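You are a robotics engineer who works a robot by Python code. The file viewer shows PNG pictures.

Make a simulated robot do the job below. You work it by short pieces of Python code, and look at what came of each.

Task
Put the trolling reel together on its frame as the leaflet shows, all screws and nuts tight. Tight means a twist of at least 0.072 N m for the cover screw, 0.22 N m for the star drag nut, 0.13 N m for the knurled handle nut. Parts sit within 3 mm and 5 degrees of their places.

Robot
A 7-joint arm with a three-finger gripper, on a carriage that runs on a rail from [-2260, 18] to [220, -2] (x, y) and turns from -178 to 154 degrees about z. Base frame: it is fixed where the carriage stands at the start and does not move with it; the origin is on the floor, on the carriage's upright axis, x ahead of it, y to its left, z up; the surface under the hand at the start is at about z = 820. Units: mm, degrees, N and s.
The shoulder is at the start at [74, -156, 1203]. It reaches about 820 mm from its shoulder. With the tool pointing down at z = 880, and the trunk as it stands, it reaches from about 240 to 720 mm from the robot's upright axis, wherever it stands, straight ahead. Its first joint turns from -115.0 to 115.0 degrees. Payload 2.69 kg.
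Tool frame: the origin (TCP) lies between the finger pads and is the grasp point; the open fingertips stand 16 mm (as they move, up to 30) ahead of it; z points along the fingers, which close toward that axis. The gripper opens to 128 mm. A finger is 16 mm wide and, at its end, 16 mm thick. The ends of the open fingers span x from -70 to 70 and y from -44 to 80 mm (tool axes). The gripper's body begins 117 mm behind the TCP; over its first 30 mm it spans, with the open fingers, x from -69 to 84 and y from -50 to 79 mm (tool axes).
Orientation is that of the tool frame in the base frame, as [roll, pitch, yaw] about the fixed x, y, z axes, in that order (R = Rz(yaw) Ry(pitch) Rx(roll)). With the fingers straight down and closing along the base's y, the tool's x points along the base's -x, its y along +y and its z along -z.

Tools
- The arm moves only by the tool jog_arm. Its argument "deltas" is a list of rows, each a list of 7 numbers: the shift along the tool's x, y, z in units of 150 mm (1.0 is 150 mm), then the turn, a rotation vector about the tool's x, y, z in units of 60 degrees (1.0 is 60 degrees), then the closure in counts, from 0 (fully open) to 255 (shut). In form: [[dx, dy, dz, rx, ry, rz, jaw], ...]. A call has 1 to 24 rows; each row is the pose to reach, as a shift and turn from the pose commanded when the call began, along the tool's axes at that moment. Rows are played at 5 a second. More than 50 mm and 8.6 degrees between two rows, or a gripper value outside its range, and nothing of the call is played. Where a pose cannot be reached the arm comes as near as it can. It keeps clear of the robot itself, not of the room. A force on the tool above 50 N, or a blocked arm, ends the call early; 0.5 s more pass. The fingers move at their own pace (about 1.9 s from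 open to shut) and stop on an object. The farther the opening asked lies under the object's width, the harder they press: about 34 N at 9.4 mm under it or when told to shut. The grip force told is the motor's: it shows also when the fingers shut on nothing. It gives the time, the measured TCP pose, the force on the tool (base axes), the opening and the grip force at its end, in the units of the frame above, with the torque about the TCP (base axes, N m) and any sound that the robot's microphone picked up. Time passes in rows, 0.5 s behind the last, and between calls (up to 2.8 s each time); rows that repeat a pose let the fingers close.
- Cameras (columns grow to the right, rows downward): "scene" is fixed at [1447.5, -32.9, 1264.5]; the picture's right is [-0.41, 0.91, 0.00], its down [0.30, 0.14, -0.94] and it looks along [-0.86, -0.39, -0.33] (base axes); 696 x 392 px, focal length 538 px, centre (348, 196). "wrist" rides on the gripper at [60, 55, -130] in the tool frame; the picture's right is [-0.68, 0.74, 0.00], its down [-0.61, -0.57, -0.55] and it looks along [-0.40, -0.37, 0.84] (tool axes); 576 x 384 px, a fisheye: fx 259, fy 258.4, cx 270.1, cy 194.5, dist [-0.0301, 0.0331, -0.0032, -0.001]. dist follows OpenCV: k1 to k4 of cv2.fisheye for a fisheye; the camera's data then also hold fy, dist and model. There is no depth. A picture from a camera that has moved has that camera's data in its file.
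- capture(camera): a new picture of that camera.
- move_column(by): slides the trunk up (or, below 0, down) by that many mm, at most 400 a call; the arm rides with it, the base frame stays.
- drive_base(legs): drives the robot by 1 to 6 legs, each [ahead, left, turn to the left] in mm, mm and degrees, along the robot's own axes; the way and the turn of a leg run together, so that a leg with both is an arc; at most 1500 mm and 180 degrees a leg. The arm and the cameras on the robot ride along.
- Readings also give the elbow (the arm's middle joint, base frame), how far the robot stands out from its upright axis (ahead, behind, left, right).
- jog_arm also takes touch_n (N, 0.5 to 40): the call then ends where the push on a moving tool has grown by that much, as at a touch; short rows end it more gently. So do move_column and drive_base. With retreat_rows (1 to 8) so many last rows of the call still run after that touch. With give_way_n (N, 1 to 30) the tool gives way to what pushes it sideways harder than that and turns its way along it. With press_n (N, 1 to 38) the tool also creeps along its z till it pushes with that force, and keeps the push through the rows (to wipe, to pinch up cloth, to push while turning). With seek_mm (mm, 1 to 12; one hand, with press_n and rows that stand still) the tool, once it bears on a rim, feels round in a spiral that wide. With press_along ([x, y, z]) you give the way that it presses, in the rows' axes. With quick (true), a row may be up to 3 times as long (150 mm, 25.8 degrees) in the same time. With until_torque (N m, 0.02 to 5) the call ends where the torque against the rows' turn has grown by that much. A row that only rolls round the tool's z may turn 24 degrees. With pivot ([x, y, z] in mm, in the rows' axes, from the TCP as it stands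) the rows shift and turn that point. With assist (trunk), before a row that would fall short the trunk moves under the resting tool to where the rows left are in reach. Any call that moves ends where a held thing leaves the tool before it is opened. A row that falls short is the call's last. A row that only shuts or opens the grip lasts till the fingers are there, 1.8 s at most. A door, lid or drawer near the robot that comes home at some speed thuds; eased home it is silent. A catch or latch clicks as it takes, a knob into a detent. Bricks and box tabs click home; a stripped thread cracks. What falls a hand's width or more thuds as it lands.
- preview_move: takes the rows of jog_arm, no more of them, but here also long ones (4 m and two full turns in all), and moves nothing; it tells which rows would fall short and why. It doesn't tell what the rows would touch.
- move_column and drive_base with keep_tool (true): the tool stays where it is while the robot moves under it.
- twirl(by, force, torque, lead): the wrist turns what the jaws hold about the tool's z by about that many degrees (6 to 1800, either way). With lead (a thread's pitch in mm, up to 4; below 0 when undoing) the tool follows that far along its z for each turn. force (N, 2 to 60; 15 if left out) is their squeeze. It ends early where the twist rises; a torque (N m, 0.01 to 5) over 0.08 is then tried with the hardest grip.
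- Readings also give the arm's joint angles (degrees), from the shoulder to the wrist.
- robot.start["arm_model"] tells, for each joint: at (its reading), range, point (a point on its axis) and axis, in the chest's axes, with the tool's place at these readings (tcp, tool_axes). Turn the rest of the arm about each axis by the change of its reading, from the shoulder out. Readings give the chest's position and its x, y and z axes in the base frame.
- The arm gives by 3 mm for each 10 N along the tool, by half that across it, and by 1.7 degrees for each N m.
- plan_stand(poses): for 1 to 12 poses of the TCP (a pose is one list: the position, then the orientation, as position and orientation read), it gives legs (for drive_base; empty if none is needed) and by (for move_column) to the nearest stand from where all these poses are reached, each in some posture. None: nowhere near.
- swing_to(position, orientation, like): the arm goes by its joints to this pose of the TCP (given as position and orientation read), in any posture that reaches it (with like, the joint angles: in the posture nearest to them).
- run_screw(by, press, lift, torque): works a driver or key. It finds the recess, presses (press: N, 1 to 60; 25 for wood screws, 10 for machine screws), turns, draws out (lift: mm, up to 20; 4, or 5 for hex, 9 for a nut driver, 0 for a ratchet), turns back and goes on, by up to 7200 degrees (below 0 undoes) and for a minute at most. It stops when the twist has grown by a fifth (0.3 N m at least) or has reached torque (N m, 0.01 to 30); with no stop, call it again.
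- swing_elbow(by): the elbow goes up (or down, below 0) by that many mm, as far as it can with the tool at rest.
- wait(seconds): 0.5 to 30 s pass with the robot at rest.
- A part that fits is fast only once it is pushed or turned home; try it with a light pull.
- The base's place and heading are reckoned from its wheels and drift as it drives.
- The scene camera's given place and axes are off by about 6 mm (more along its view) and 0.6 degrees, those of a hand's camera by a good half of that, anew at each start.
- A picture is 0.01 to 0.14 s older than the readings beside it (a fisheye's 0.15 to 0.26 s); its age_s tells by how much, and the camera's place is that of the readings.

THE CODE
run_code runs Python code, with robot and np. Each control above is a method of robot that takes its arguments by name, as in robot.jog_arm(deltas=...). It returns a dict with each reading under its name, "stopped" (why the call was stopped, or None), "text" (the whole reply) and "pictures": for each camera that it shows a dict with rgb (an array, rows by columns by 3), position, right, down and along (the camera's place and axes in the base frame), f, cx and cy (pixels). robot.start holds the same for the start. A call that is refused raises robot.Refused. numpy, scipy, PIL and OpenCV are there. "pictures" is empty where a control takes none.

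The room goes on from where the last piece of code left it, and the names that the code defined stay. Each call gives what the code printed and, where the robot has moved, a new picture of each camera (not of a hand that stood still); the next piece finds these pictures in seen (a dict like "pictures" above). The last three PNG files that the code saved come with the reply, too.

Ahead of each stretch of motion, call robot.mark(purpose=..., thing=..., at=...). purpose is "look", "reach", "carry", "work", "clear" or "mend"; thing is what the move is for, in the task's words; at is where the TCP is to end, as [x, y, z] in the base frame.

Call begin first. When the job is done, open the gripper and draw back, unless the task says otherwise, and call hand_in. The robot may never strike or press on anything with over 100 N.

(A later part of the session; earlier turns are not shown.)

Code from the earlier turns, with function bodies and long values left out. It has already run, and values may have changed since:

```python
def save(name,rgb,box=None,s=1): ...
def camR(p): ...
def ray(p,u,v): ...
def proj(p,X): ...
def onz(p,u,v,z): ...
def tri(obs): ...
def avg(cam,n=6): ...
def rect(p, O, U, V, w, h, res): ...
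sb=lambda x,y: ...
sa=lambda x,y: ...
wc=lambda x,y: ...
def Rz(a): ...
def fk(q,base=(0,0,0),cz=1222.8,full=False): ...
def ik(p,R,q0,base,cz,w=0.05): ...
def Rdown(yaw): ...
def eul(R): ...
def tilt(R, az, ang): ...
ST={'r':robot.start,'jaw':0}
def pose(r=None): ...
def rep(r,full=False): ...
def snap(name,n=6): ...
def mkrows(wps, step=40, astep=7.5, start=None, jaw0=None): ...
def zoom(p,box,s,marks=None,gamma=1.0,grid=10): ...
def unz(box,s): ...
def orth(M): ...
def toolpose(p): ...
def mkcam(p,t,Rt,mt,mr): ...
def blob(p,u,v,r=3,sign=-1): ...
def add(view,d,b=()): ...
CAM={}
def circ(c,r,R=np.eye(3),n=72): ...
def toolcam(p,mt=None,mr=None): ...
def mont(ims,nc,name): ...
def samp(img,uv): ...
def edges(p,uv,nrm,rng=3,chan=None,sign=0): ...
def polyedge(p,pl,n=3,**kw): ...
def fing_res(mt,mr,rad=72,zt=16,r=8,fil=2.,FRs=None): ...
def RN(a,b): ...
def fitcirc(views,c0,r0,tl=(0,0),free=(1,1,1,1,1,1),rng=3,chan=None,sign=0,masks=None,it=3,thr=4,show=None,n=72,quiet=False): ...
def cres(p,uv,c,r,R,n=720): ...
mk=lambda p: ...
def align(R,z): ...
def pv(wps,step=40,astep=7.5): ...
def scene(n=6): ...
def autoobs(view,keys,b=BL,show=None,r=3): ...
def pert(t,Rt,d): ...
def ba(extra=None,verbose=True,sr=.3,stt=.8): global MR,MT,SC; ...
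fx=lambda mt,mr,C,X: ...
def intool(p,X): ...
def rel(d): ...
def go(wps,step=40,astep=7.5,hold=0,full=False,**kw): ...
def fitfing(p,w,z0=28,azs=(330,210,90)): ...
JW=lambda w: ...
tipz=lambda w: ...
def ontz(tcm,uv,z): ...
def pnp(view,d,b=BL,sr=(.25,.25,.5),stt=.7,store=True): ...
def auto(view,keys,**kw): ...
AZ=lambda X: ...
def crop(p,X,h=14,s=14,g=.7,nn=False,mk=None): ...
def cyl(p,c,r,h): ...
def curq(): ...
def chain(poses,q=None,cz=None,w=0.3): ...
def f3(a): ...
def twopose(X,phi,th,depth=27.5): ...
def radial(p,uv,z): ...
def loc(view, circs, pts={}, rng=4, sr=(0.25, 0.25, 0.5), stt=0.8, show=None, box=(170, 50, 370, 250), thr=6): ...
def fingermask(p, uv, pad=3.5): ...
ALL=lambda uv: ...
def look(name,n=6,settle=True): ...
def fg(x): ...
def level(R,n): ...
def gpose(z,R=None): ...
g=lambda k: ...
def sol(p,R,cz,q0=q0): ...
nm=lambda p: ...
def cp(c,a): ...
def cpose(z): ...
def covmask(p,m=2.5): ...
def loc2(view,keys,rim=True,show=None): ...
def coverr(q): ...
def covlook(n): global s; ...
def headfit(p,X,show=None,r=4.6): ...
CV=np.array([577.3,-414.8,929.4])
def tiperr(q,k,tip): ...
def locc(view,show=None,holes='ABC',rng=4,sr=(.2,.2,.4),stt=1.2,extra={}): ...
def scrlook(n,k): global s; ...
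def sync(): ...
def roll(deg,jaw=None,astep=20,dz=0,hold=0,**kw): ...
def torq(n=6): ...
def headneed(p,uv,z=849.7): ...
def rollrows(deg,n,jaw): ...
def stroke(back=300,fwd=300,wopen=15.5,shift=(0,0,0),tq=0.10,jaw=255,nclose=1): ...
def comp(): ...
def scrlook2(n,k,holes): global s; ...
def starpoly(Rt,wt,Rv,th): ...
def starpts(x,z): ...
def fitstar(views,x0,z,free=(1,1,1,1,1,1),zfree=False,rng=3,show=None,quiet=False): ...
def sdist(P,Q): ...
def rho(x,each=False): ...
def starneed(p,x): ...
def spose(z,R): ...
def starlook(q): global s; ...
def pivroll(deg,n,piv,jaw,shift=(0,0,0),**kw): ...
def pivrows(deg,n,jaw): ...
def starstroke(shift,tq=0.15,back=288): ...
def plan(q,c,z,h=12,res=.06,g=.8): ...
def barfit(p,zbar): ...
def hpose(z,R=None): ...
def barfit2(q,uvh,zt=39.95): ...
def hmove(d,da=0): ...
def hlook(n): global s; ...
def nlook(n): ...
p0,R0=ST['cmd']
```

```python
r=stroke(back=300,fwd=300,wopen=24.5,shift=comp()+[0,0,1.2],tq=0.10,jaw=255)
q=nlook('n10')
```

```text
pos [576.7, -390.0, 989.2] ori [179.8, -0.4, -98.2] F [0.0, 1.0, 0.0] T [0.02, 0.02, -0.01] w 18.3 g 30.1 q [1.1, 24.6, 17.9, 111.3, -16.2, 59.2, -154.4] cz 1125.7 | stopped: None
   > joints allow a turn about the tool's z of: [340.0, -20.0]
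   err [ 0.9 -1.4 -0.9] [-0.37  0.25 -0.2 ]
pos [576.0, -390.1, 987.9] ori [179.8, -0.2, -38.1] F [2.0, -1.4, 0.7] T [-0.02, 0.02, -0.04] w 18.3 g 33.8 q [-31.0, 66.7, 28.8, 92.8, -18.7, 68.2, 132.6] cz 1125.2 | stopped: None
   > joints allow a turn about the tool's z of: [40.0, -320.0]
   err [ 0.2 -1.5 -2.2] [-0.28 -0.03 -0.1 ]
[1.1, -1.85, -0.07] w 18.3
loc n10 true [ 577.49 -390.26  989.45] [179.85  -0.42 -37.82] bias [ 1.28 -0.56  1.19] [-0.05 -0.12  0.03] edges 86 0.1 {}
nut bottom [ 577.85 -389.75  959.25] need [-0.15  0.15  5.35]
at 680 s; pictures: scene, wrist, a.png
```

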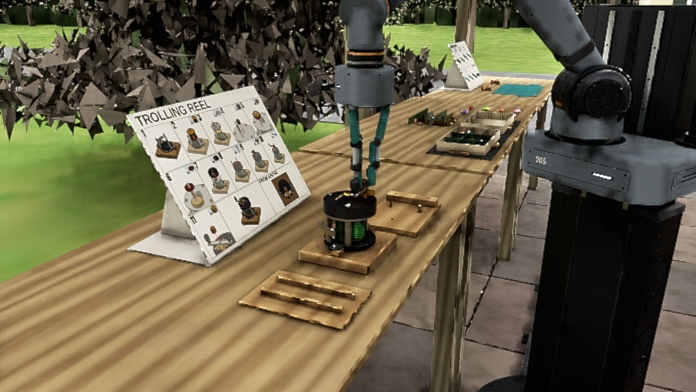

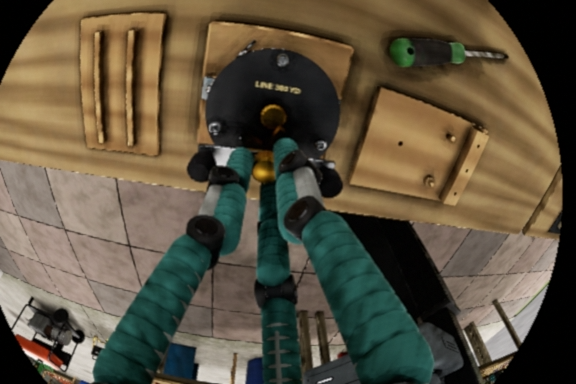

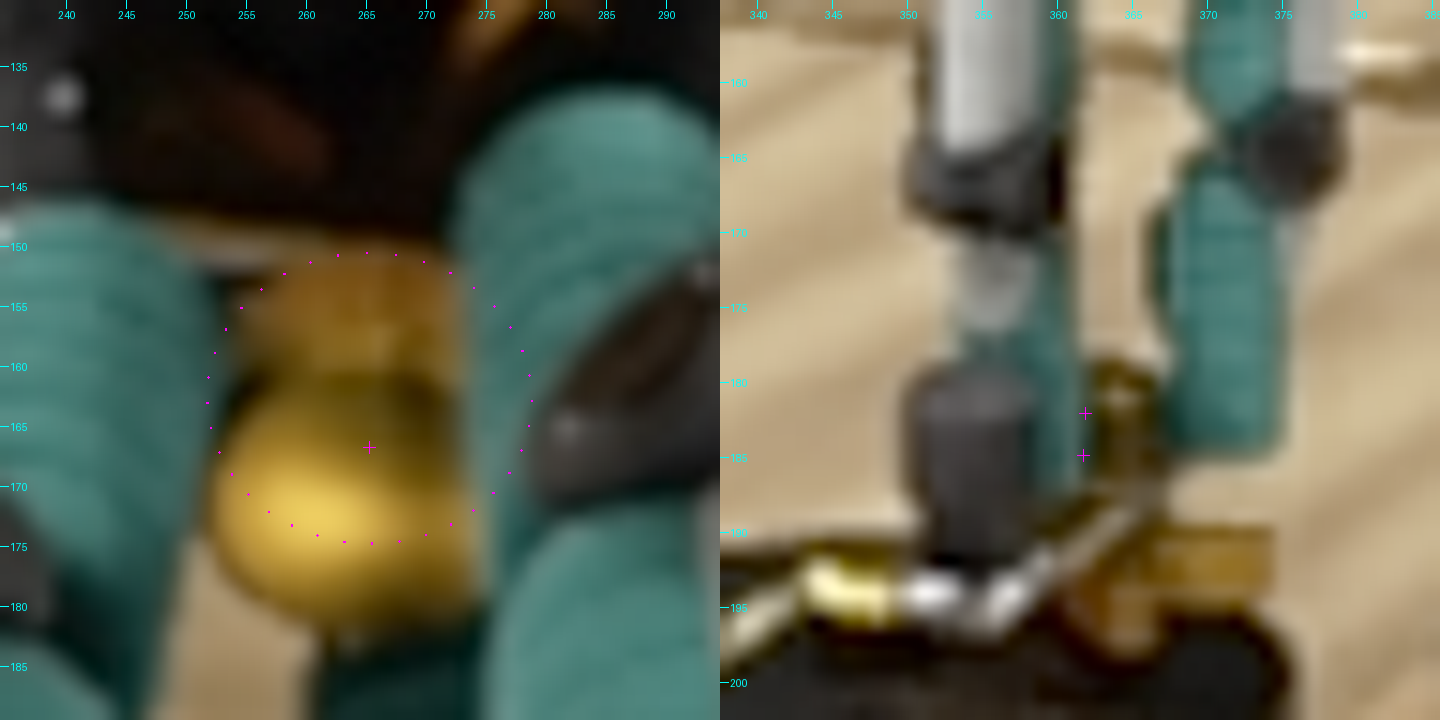

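```python
r=stroke(back=300,fwd=300,wopen=24.5,shift=comp(),tq=0.10,jaw=255)
q=nlook('n11')
```

```text
pos [576.1, -389.7, 987.9] ori [179.9, 0.0, -97.8] F [-1.4, 0.8, -0.8] T [0.04, -0.02, 0.0] w 18.3 g 34.0 q [1.6, 23.9, 17.9, 111.2, -16.2, 59.5, -154.6] cz 1124.4 | stopped: None
   > joints allow a turn about the tool's z of: [340.0, -20.0]
   err [ 0.3 -0.8 -2.2] [0.01 0.1  0.2 ]
pos [575.3, -389.6, 988.0] ori [-179.9, 0.2, -38.4] F [-1.2, 3.5, -0.5] T [0.02, 0.03, 0.03] w 18.3 g 34.4 q [-31.1, 66.8, 29.5, 91.9, -19.0, 69.0, 132.6] cz 1125.5 | stopped: None
   > joints allow a turn about the tool's z of: [40.0, -320.0]
   err [-0.5 -0.7 -2.1] [ 0.2  0.1 -0.4]
[-0.86, 2.88, -0.24] w 18.3
loc n11 true [ 577.46 -390.    988.75] [-179.9     0.04  -38.39] bias [ 1.18 -1.01  1.04] [-0.09 -0.12  0.02] edges 88 0.1 {}
nut bottom [ 577.72 -389.24  958.55] need [-0.02 -0.36  6.05]
at 688 s; pictures: scene, wrist, a.png
```

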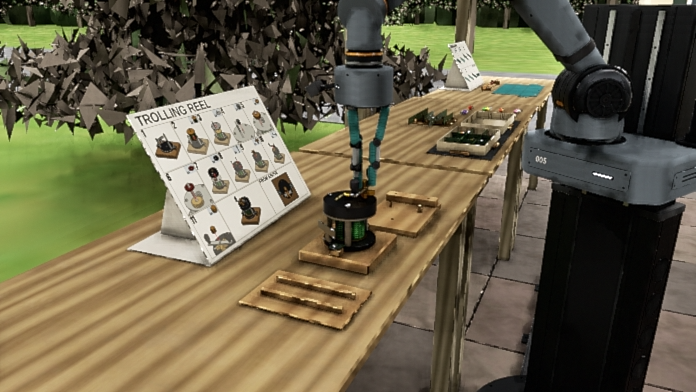

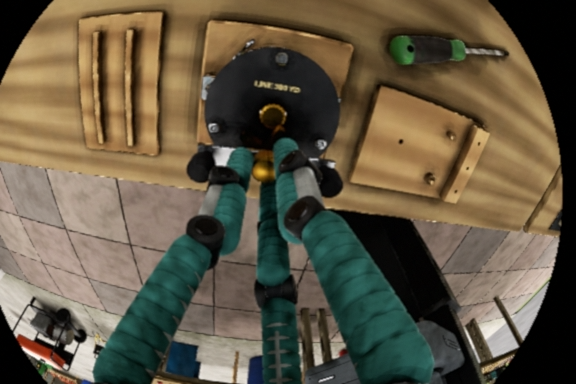

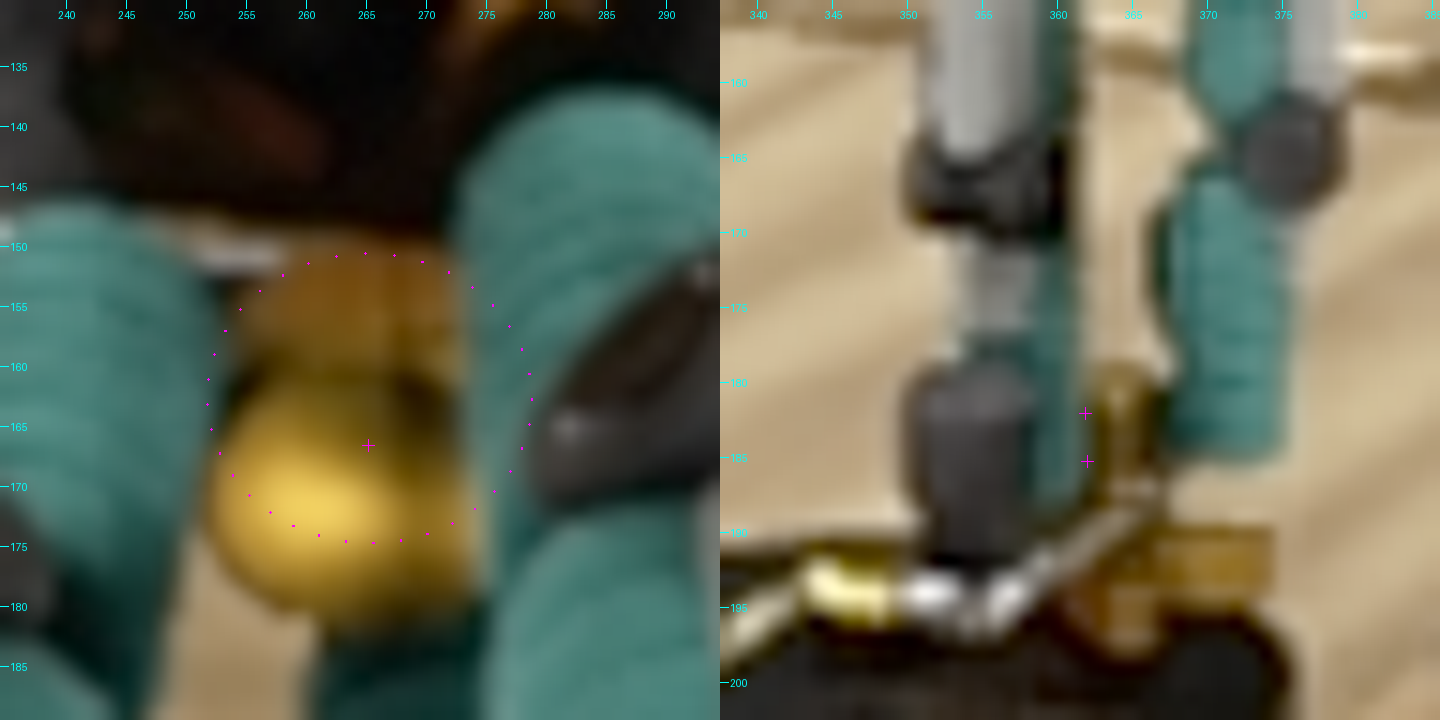

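```python
r=stroke(back=300,fwd=300,wopen=24.5,shift=comp(),tq=0.10,jaw=255)
q=nlook('n12')
```

```text
pos [576.6, -391.2, 989.8] ori [-179.9, -0.2, -98.2] F [1.0, -1.7, 0.1] T [-0.07, -0.02, 0.02] w 18.3 g 34.0 q [1.0, 24.9, 17.8, 111.2, -16.1, 59.3, -154.6] cz 1125.9 | stopped: None
   > joints allow a turn about the tool's z of: [340.0, -20.0]
   err [ 0.9 -2.7 -0.3] [-0.21 -0.07 -0.2 ]
pos [576.4, -391.1, 989.3] ori [-179.7, -0.3, 20.4] F [-0.2, -0.4, -0.8] T [0.0, -0.03, -0.01] w 18.3 g 33.6 q [-25.2, 60.0, 26.6, 96.5, -18.0, 67.0, 75.0] cz 1125.4 | stopped: stopped in row 13: the torque grew by the amount asked; the commanded pose is now the measured one
   > joints allow a turn about the tool's z of: [100.0, -260.0]
   > stopped in row 13: the torque grew by the amount asked; the commanded pose is now the measured one
   err [0. 0. 0.] [0. 0. 0.]
[0.06, 0.45, 0.12] w 18.3
loc n12 true [ 578.23 -389.69  990.  ] [-179.79   -0.38   20.46] bias [ 1.44 -0.47  0.92] [-0.05 -0.09  0.03] edges 72 0.1 {}
nut bottom [ 577.9  -388.94  959.8 ] need [-0.2  -0.66  4.8 ]
at 696 s; pictures: scene, wrist, a.png
```

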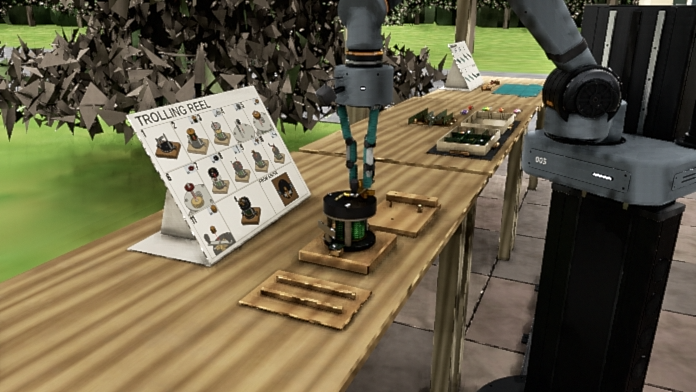

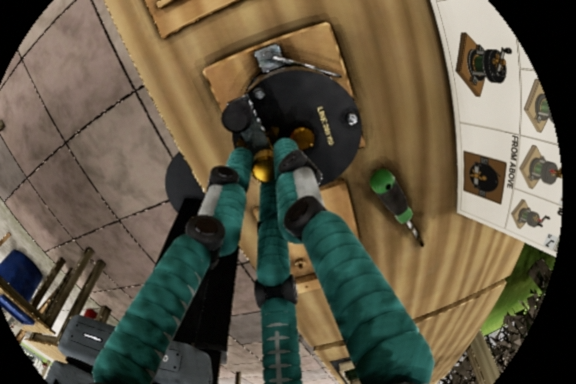

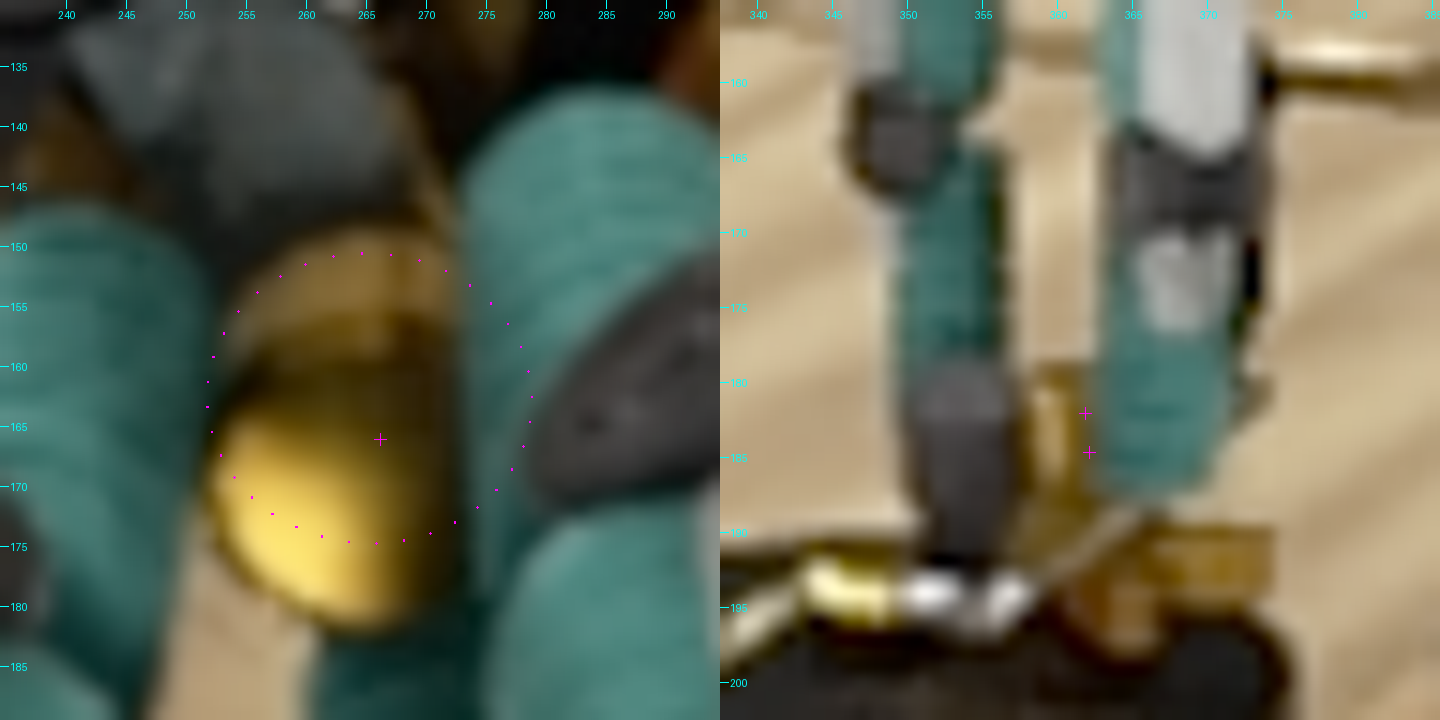

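```python
T0=torq(5)
r=go(rollrows(40,16,255),until_torque=float(0.19-max(T0[2],0)))
T1=torq(6)
q=nlook('n13')
```

```text
T [ 0.   -0.   -0.03] +- [0.01 0.01 0.01] F [-0.01  0.06  0.09] [-0.03, -0.02, -0.04, 0.0, -0.04]
pos [576.8, -388.9, 988.1] ori [-179.7, -0.5, 1.4] F [-1.0, 0.7, -0.8] T [0.05, -0.06, -0.09] w 19.0 g 34.1 q [-26.6, 62.0, 27.3, 95.4, -17.7, 67.5, 93.2] cz 1125.7 | stopped: stopped in row 10: the torque grew by the amount asked; the commanded pose is now the measured one
   > joints allow a turn about the tool's z of: [80.0, -280.0]
   > stopped in row 10: the torque grew by the amount asked; the commanded pose is now the measured one
   err [0. 0. 0.] [0. 0. 0.]
T [ 0.03 -0.07 -0.03] +- [0.01 0.01 0.01] F [-0.2   0.09 -0.03] [-0.02, -0.02, -0.02, -0.01, -0.06, -0.02]
[-0.24, -0.01, 0.01] w 19.0
loc n13 true [ 578.3  -389.94  989.85] [-179.76   -0.64    1.57] bias [ 1.58 -1.54  1.43] [-0.14 -0.11  0.03] edges 80 0.09 {}
nut bottom [ 578.36 -389.11  959.65] need [-0.66 -0.49  4.95]
at 707 s; pictures: scene, wrist, a.png
```

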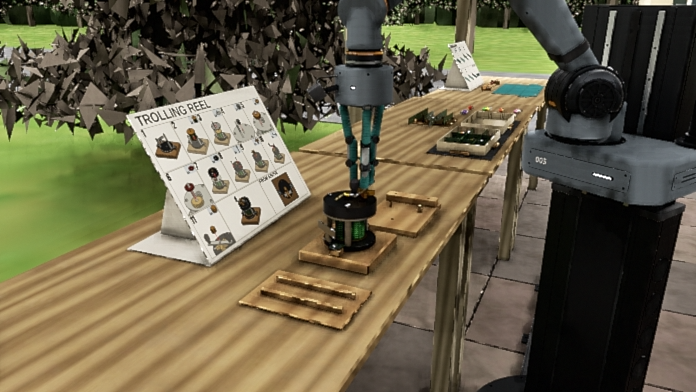

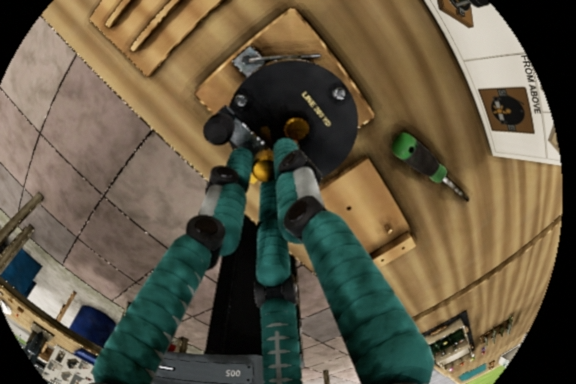

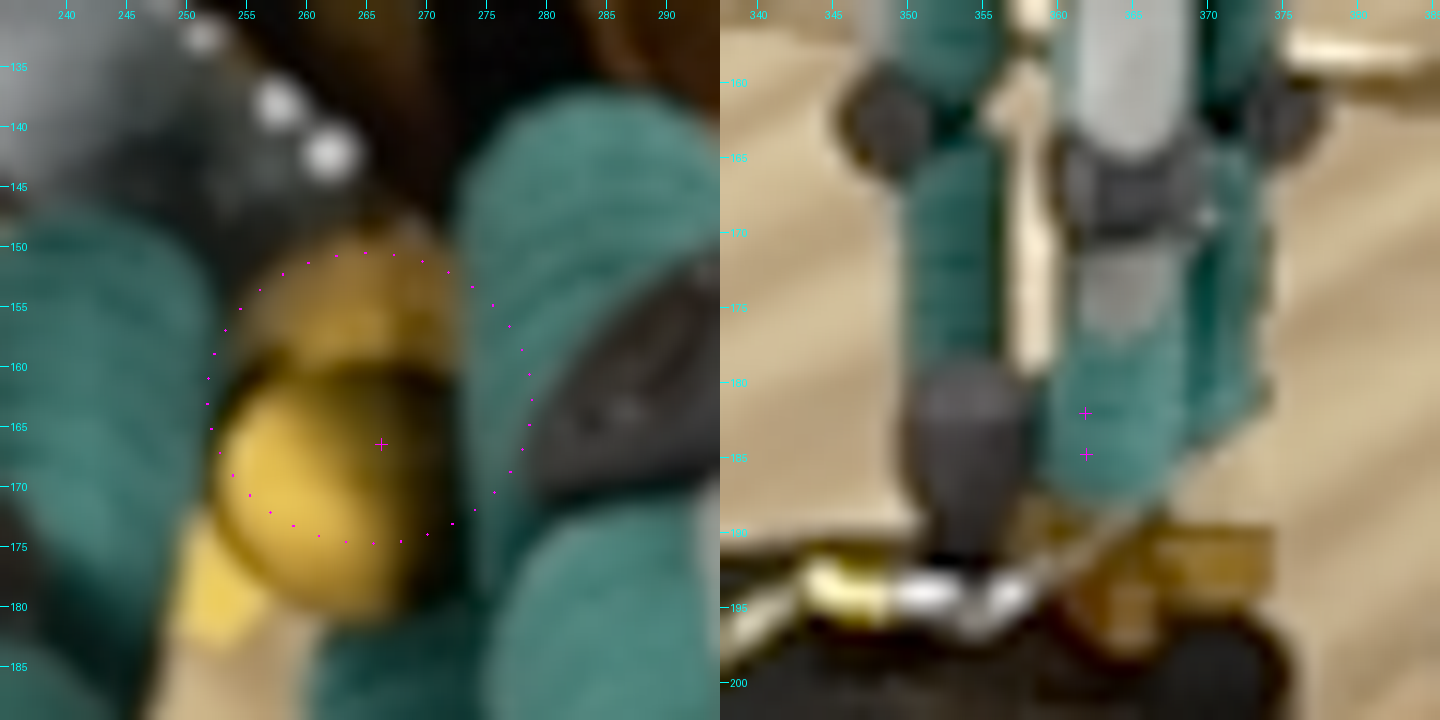

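```python
r=go(rollrows(24,16,255),until_torque=0.225)
T2=torq(6)
```

```text
pos [576.6, -389.0, 988.0] ori [-179.7, -0.8, -9.0] F [-0.2, -0.1, -0.3] T [-0.05, -0.02, 0.02] w 18.3 g 34.8 q [-27.6, 63.4, 27.4, 95.1, -17.4, 67.2, 103.3] cz 1125.7 | stopped: stopped in row 9: the torque grew by the amount asked; the commanded pose is now the measured one
   > joints allow a turn about the tool's z of: [70.0, -290.0]
   > stopped in row 9: the torque grew by the amount asked; the commanded pose is now the measured one
   err [0. 0. 0.] [0. 0. 0.]
T [-0.06 -0.03 -0.  ] +- [0.01 0.01 0.01] F [-0.24  0.02 -0.  ] [-0.03, 0.04, 0.02, 0.0, -0.02, -0.02]
at 713 s; pictures: scene, wrist
```

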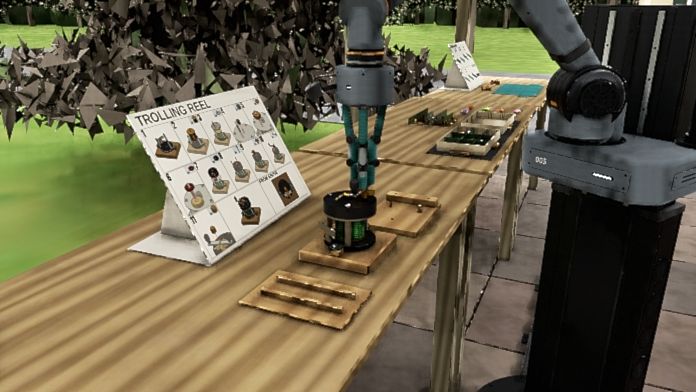

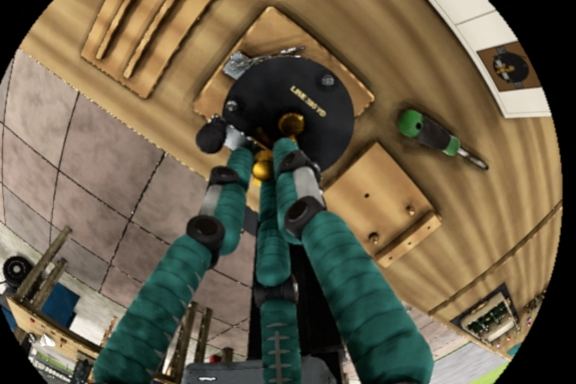

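```python
p0,R0=ST['cmd']
robot.mark(purpose='clear',thing='knurled handle nut',at=[565,-365,1085])
r=go([(p0+[0,0,0.3],None,JW(24.5)),(p0+[0,0,2],None,JW(24.5)),(p0+[0,0,38],Rdown(-9),JW(24.5),18),((565,-365,1085),Rdown(-9),JW(70),25)],hold=1)
p=look('f1');q=locc('f1',holes='')
m=proj(q,CV).astype(int)
zoom(q,(m[0]-70,m[1]-60,m[0]+70,m[1]+70),7,[],.7).save('a.png')
s=scene();zoom(s,(290,160,410,280),8,[],.7).save('b.png')
```

```text
pos [562.3, -367.0, 1085.8] ori [179.9, 0.1, -9.0] F [0.0, 0.1, -1.0] T [0.01, -0.06, 0.01] w 70.4 g 0.0 q [-23.5, 58.1, 15.1, 90.2, -26.3, 88.9, 97.2] cz 1125.7 | stopped: None
   > joints allow a turn about the tool's z of: [80.0, -290.0]
   err [-2.7 -2.   0.8] [-0.08  0.11  0.  ]
loc f1 true [ 563.84 -366.37 1089.27] [179.96   0.02  -9.  ] bias [1.55 0.23 3.15] [ 0.01 -0.19  0.06] edges 114 0.1 {}
at 716 s; pictures: scene, wrist, a.png, b.png
```

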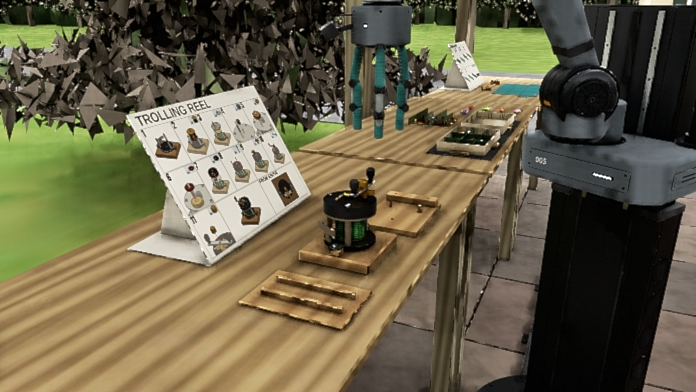

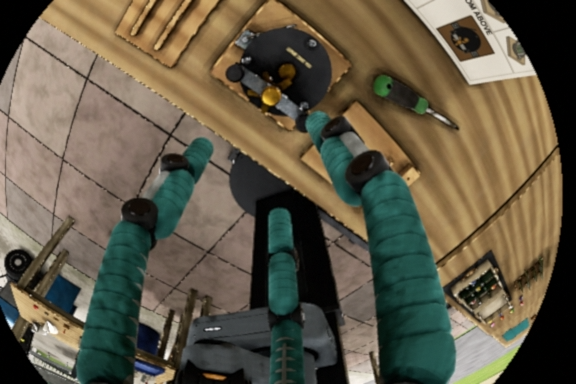

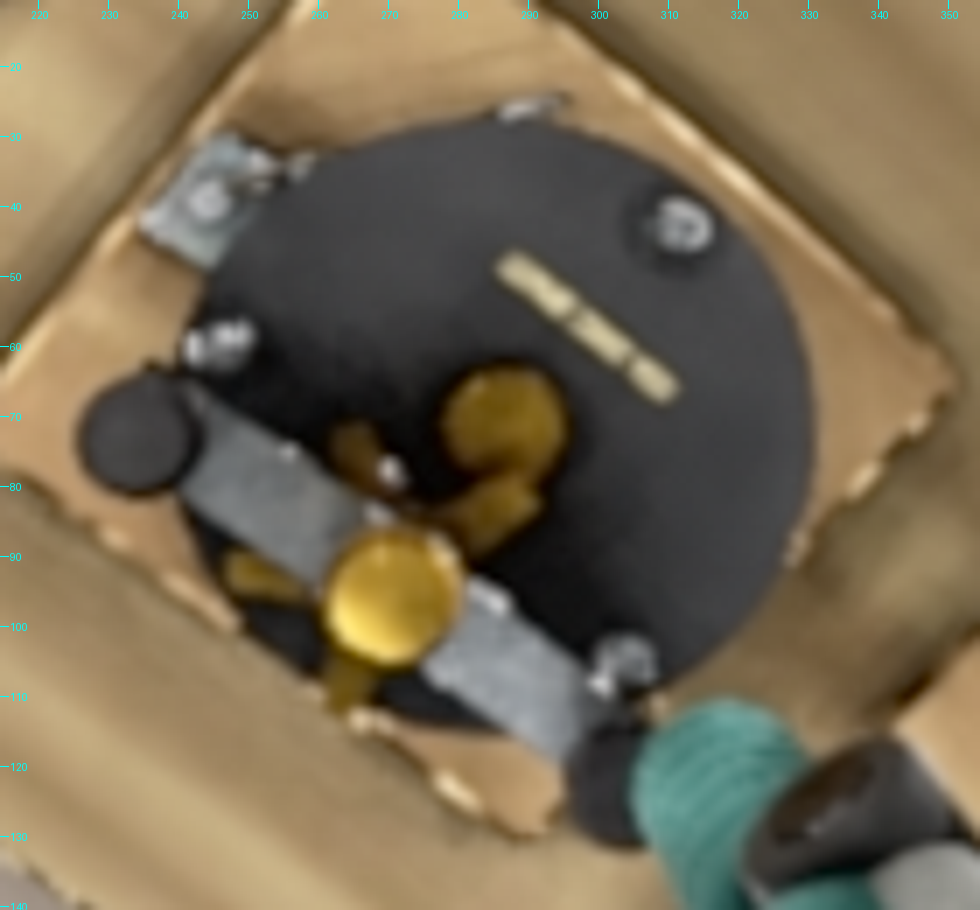

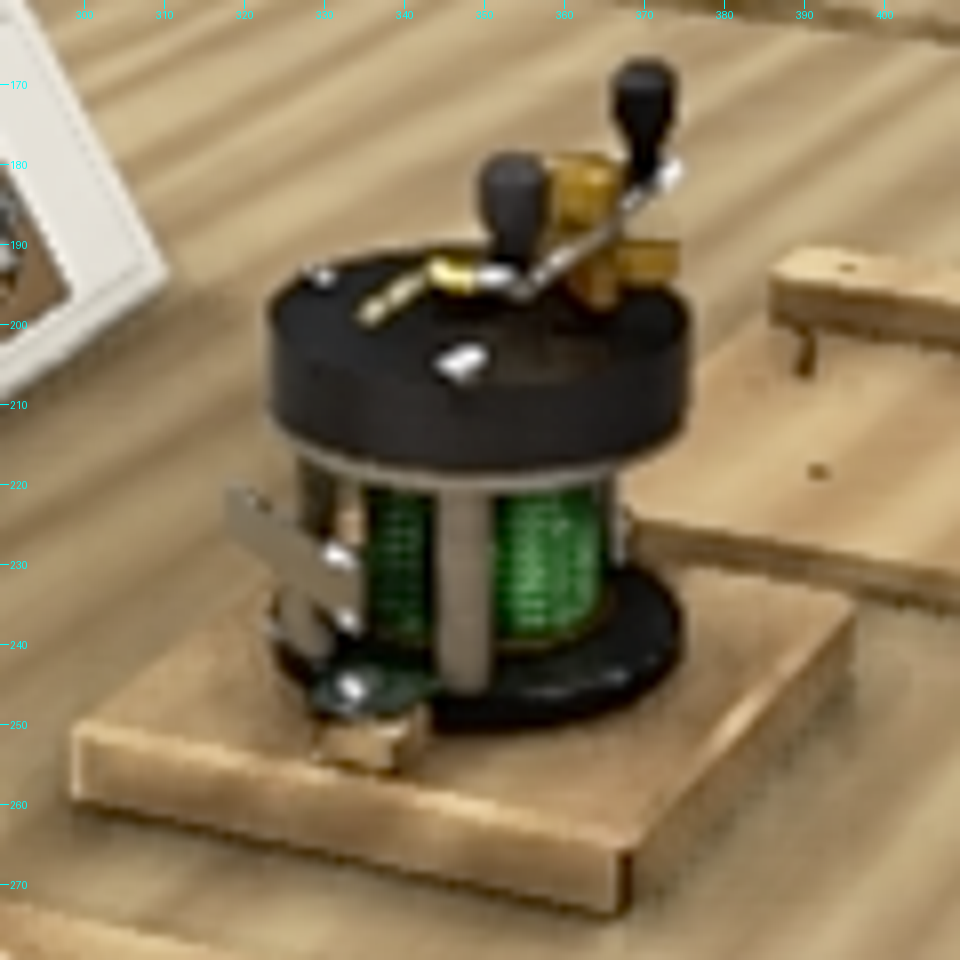

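```python
s0=robot.start['pictures']['scene'];s=scene()
mont([zoom(s0,(110,30,560,340),2.2,[],.9,grid=0),zoom(s,(110,30,560,340),2.2,[],.9,grid=0)],1,'a.png')
a=zoom(CAM['n12'],(455,140,525,215),9,[],.7,grid=0);b=zoom(CAM['n12'],(450,25,525,100),9,[],.7,grid=0)
mont([a,b],2,'b.png')
q=CAM['f1'];print('nut top',onz(q,270.5,96,969),'knob',onz(q,233.8,73.5,981))
```

```text
nut top [ 577.72 -389.42  969.  ] knob [ 618.09 -388.19  981.  ]
at 716 s; pictures: a.png, b.png
```

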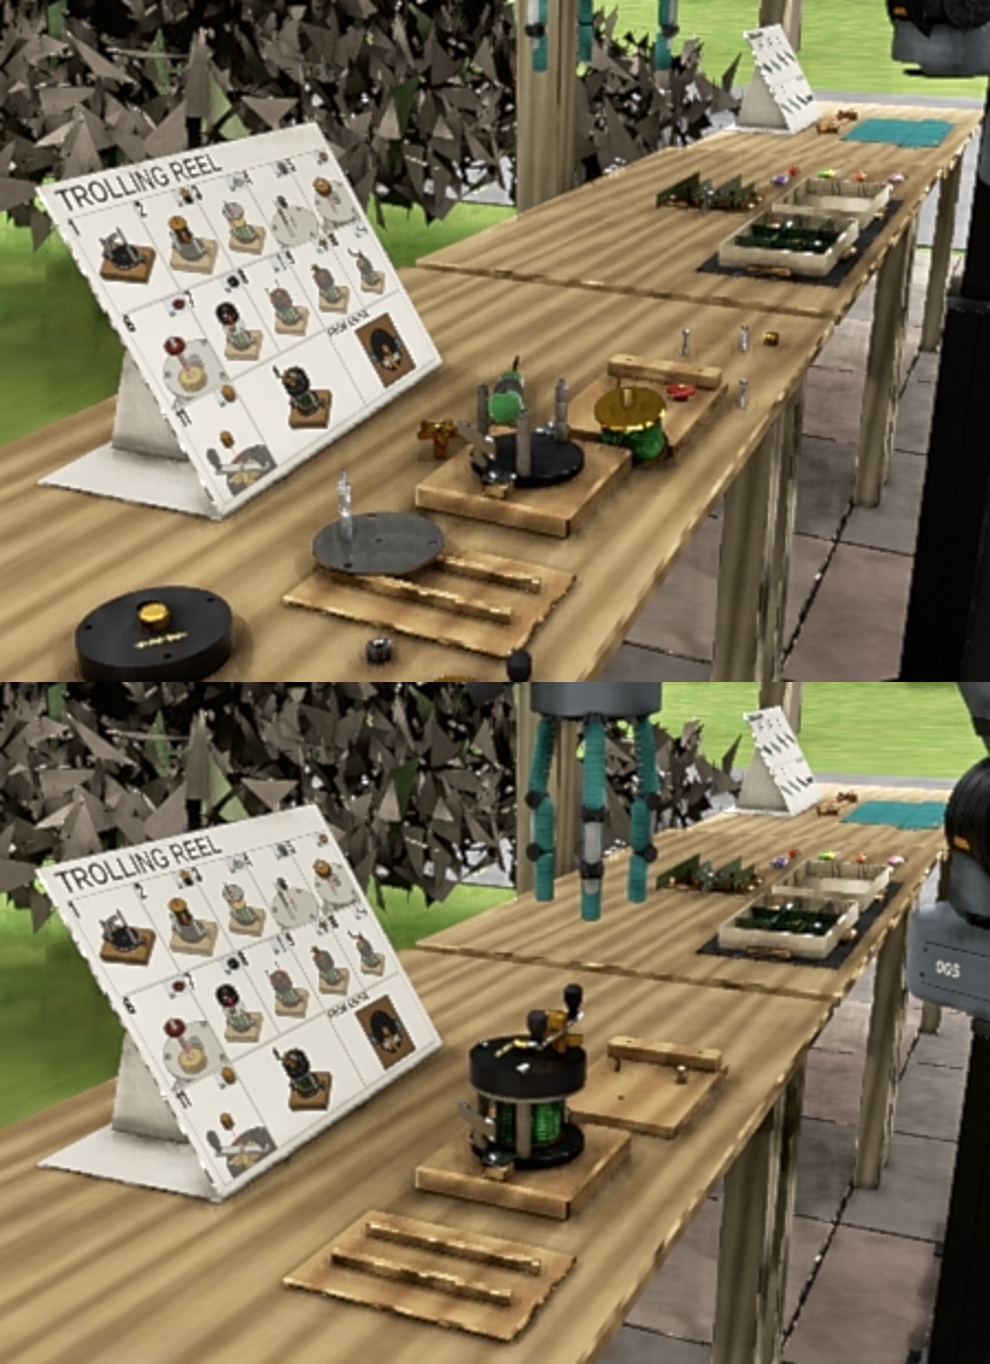

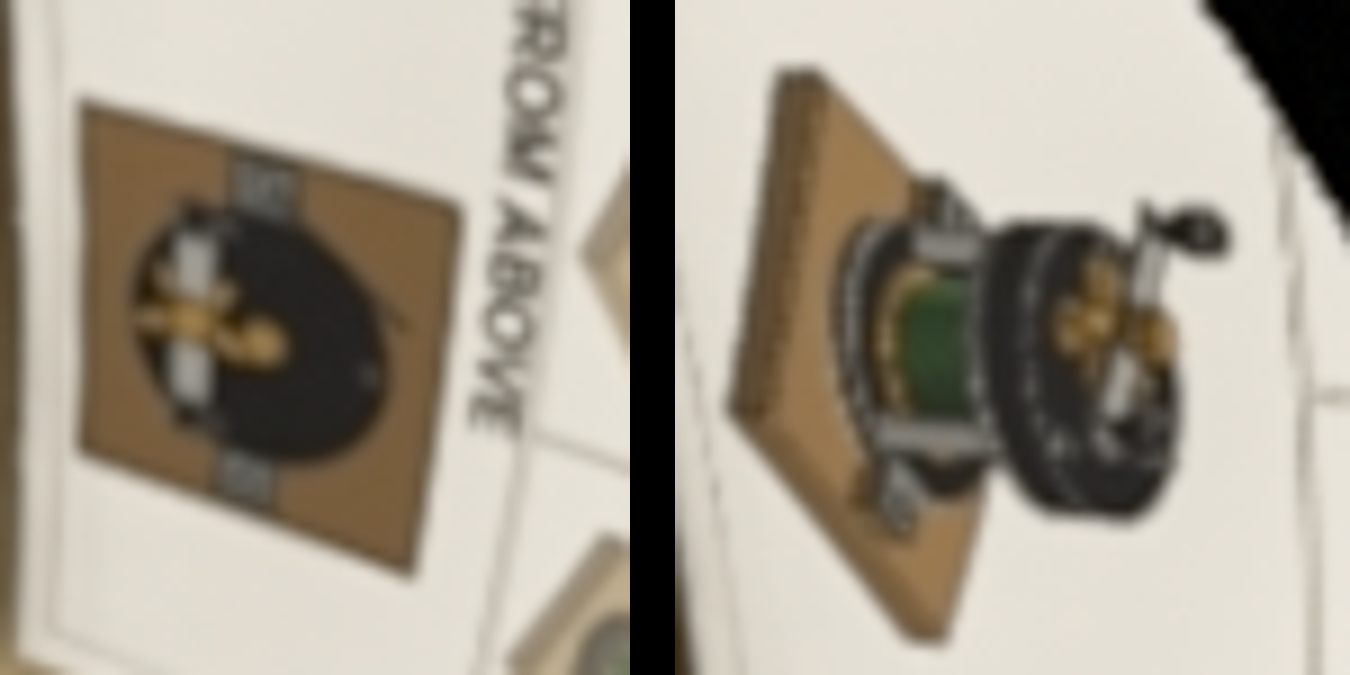

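Request:
hand_in()

```text
Handed in.
```

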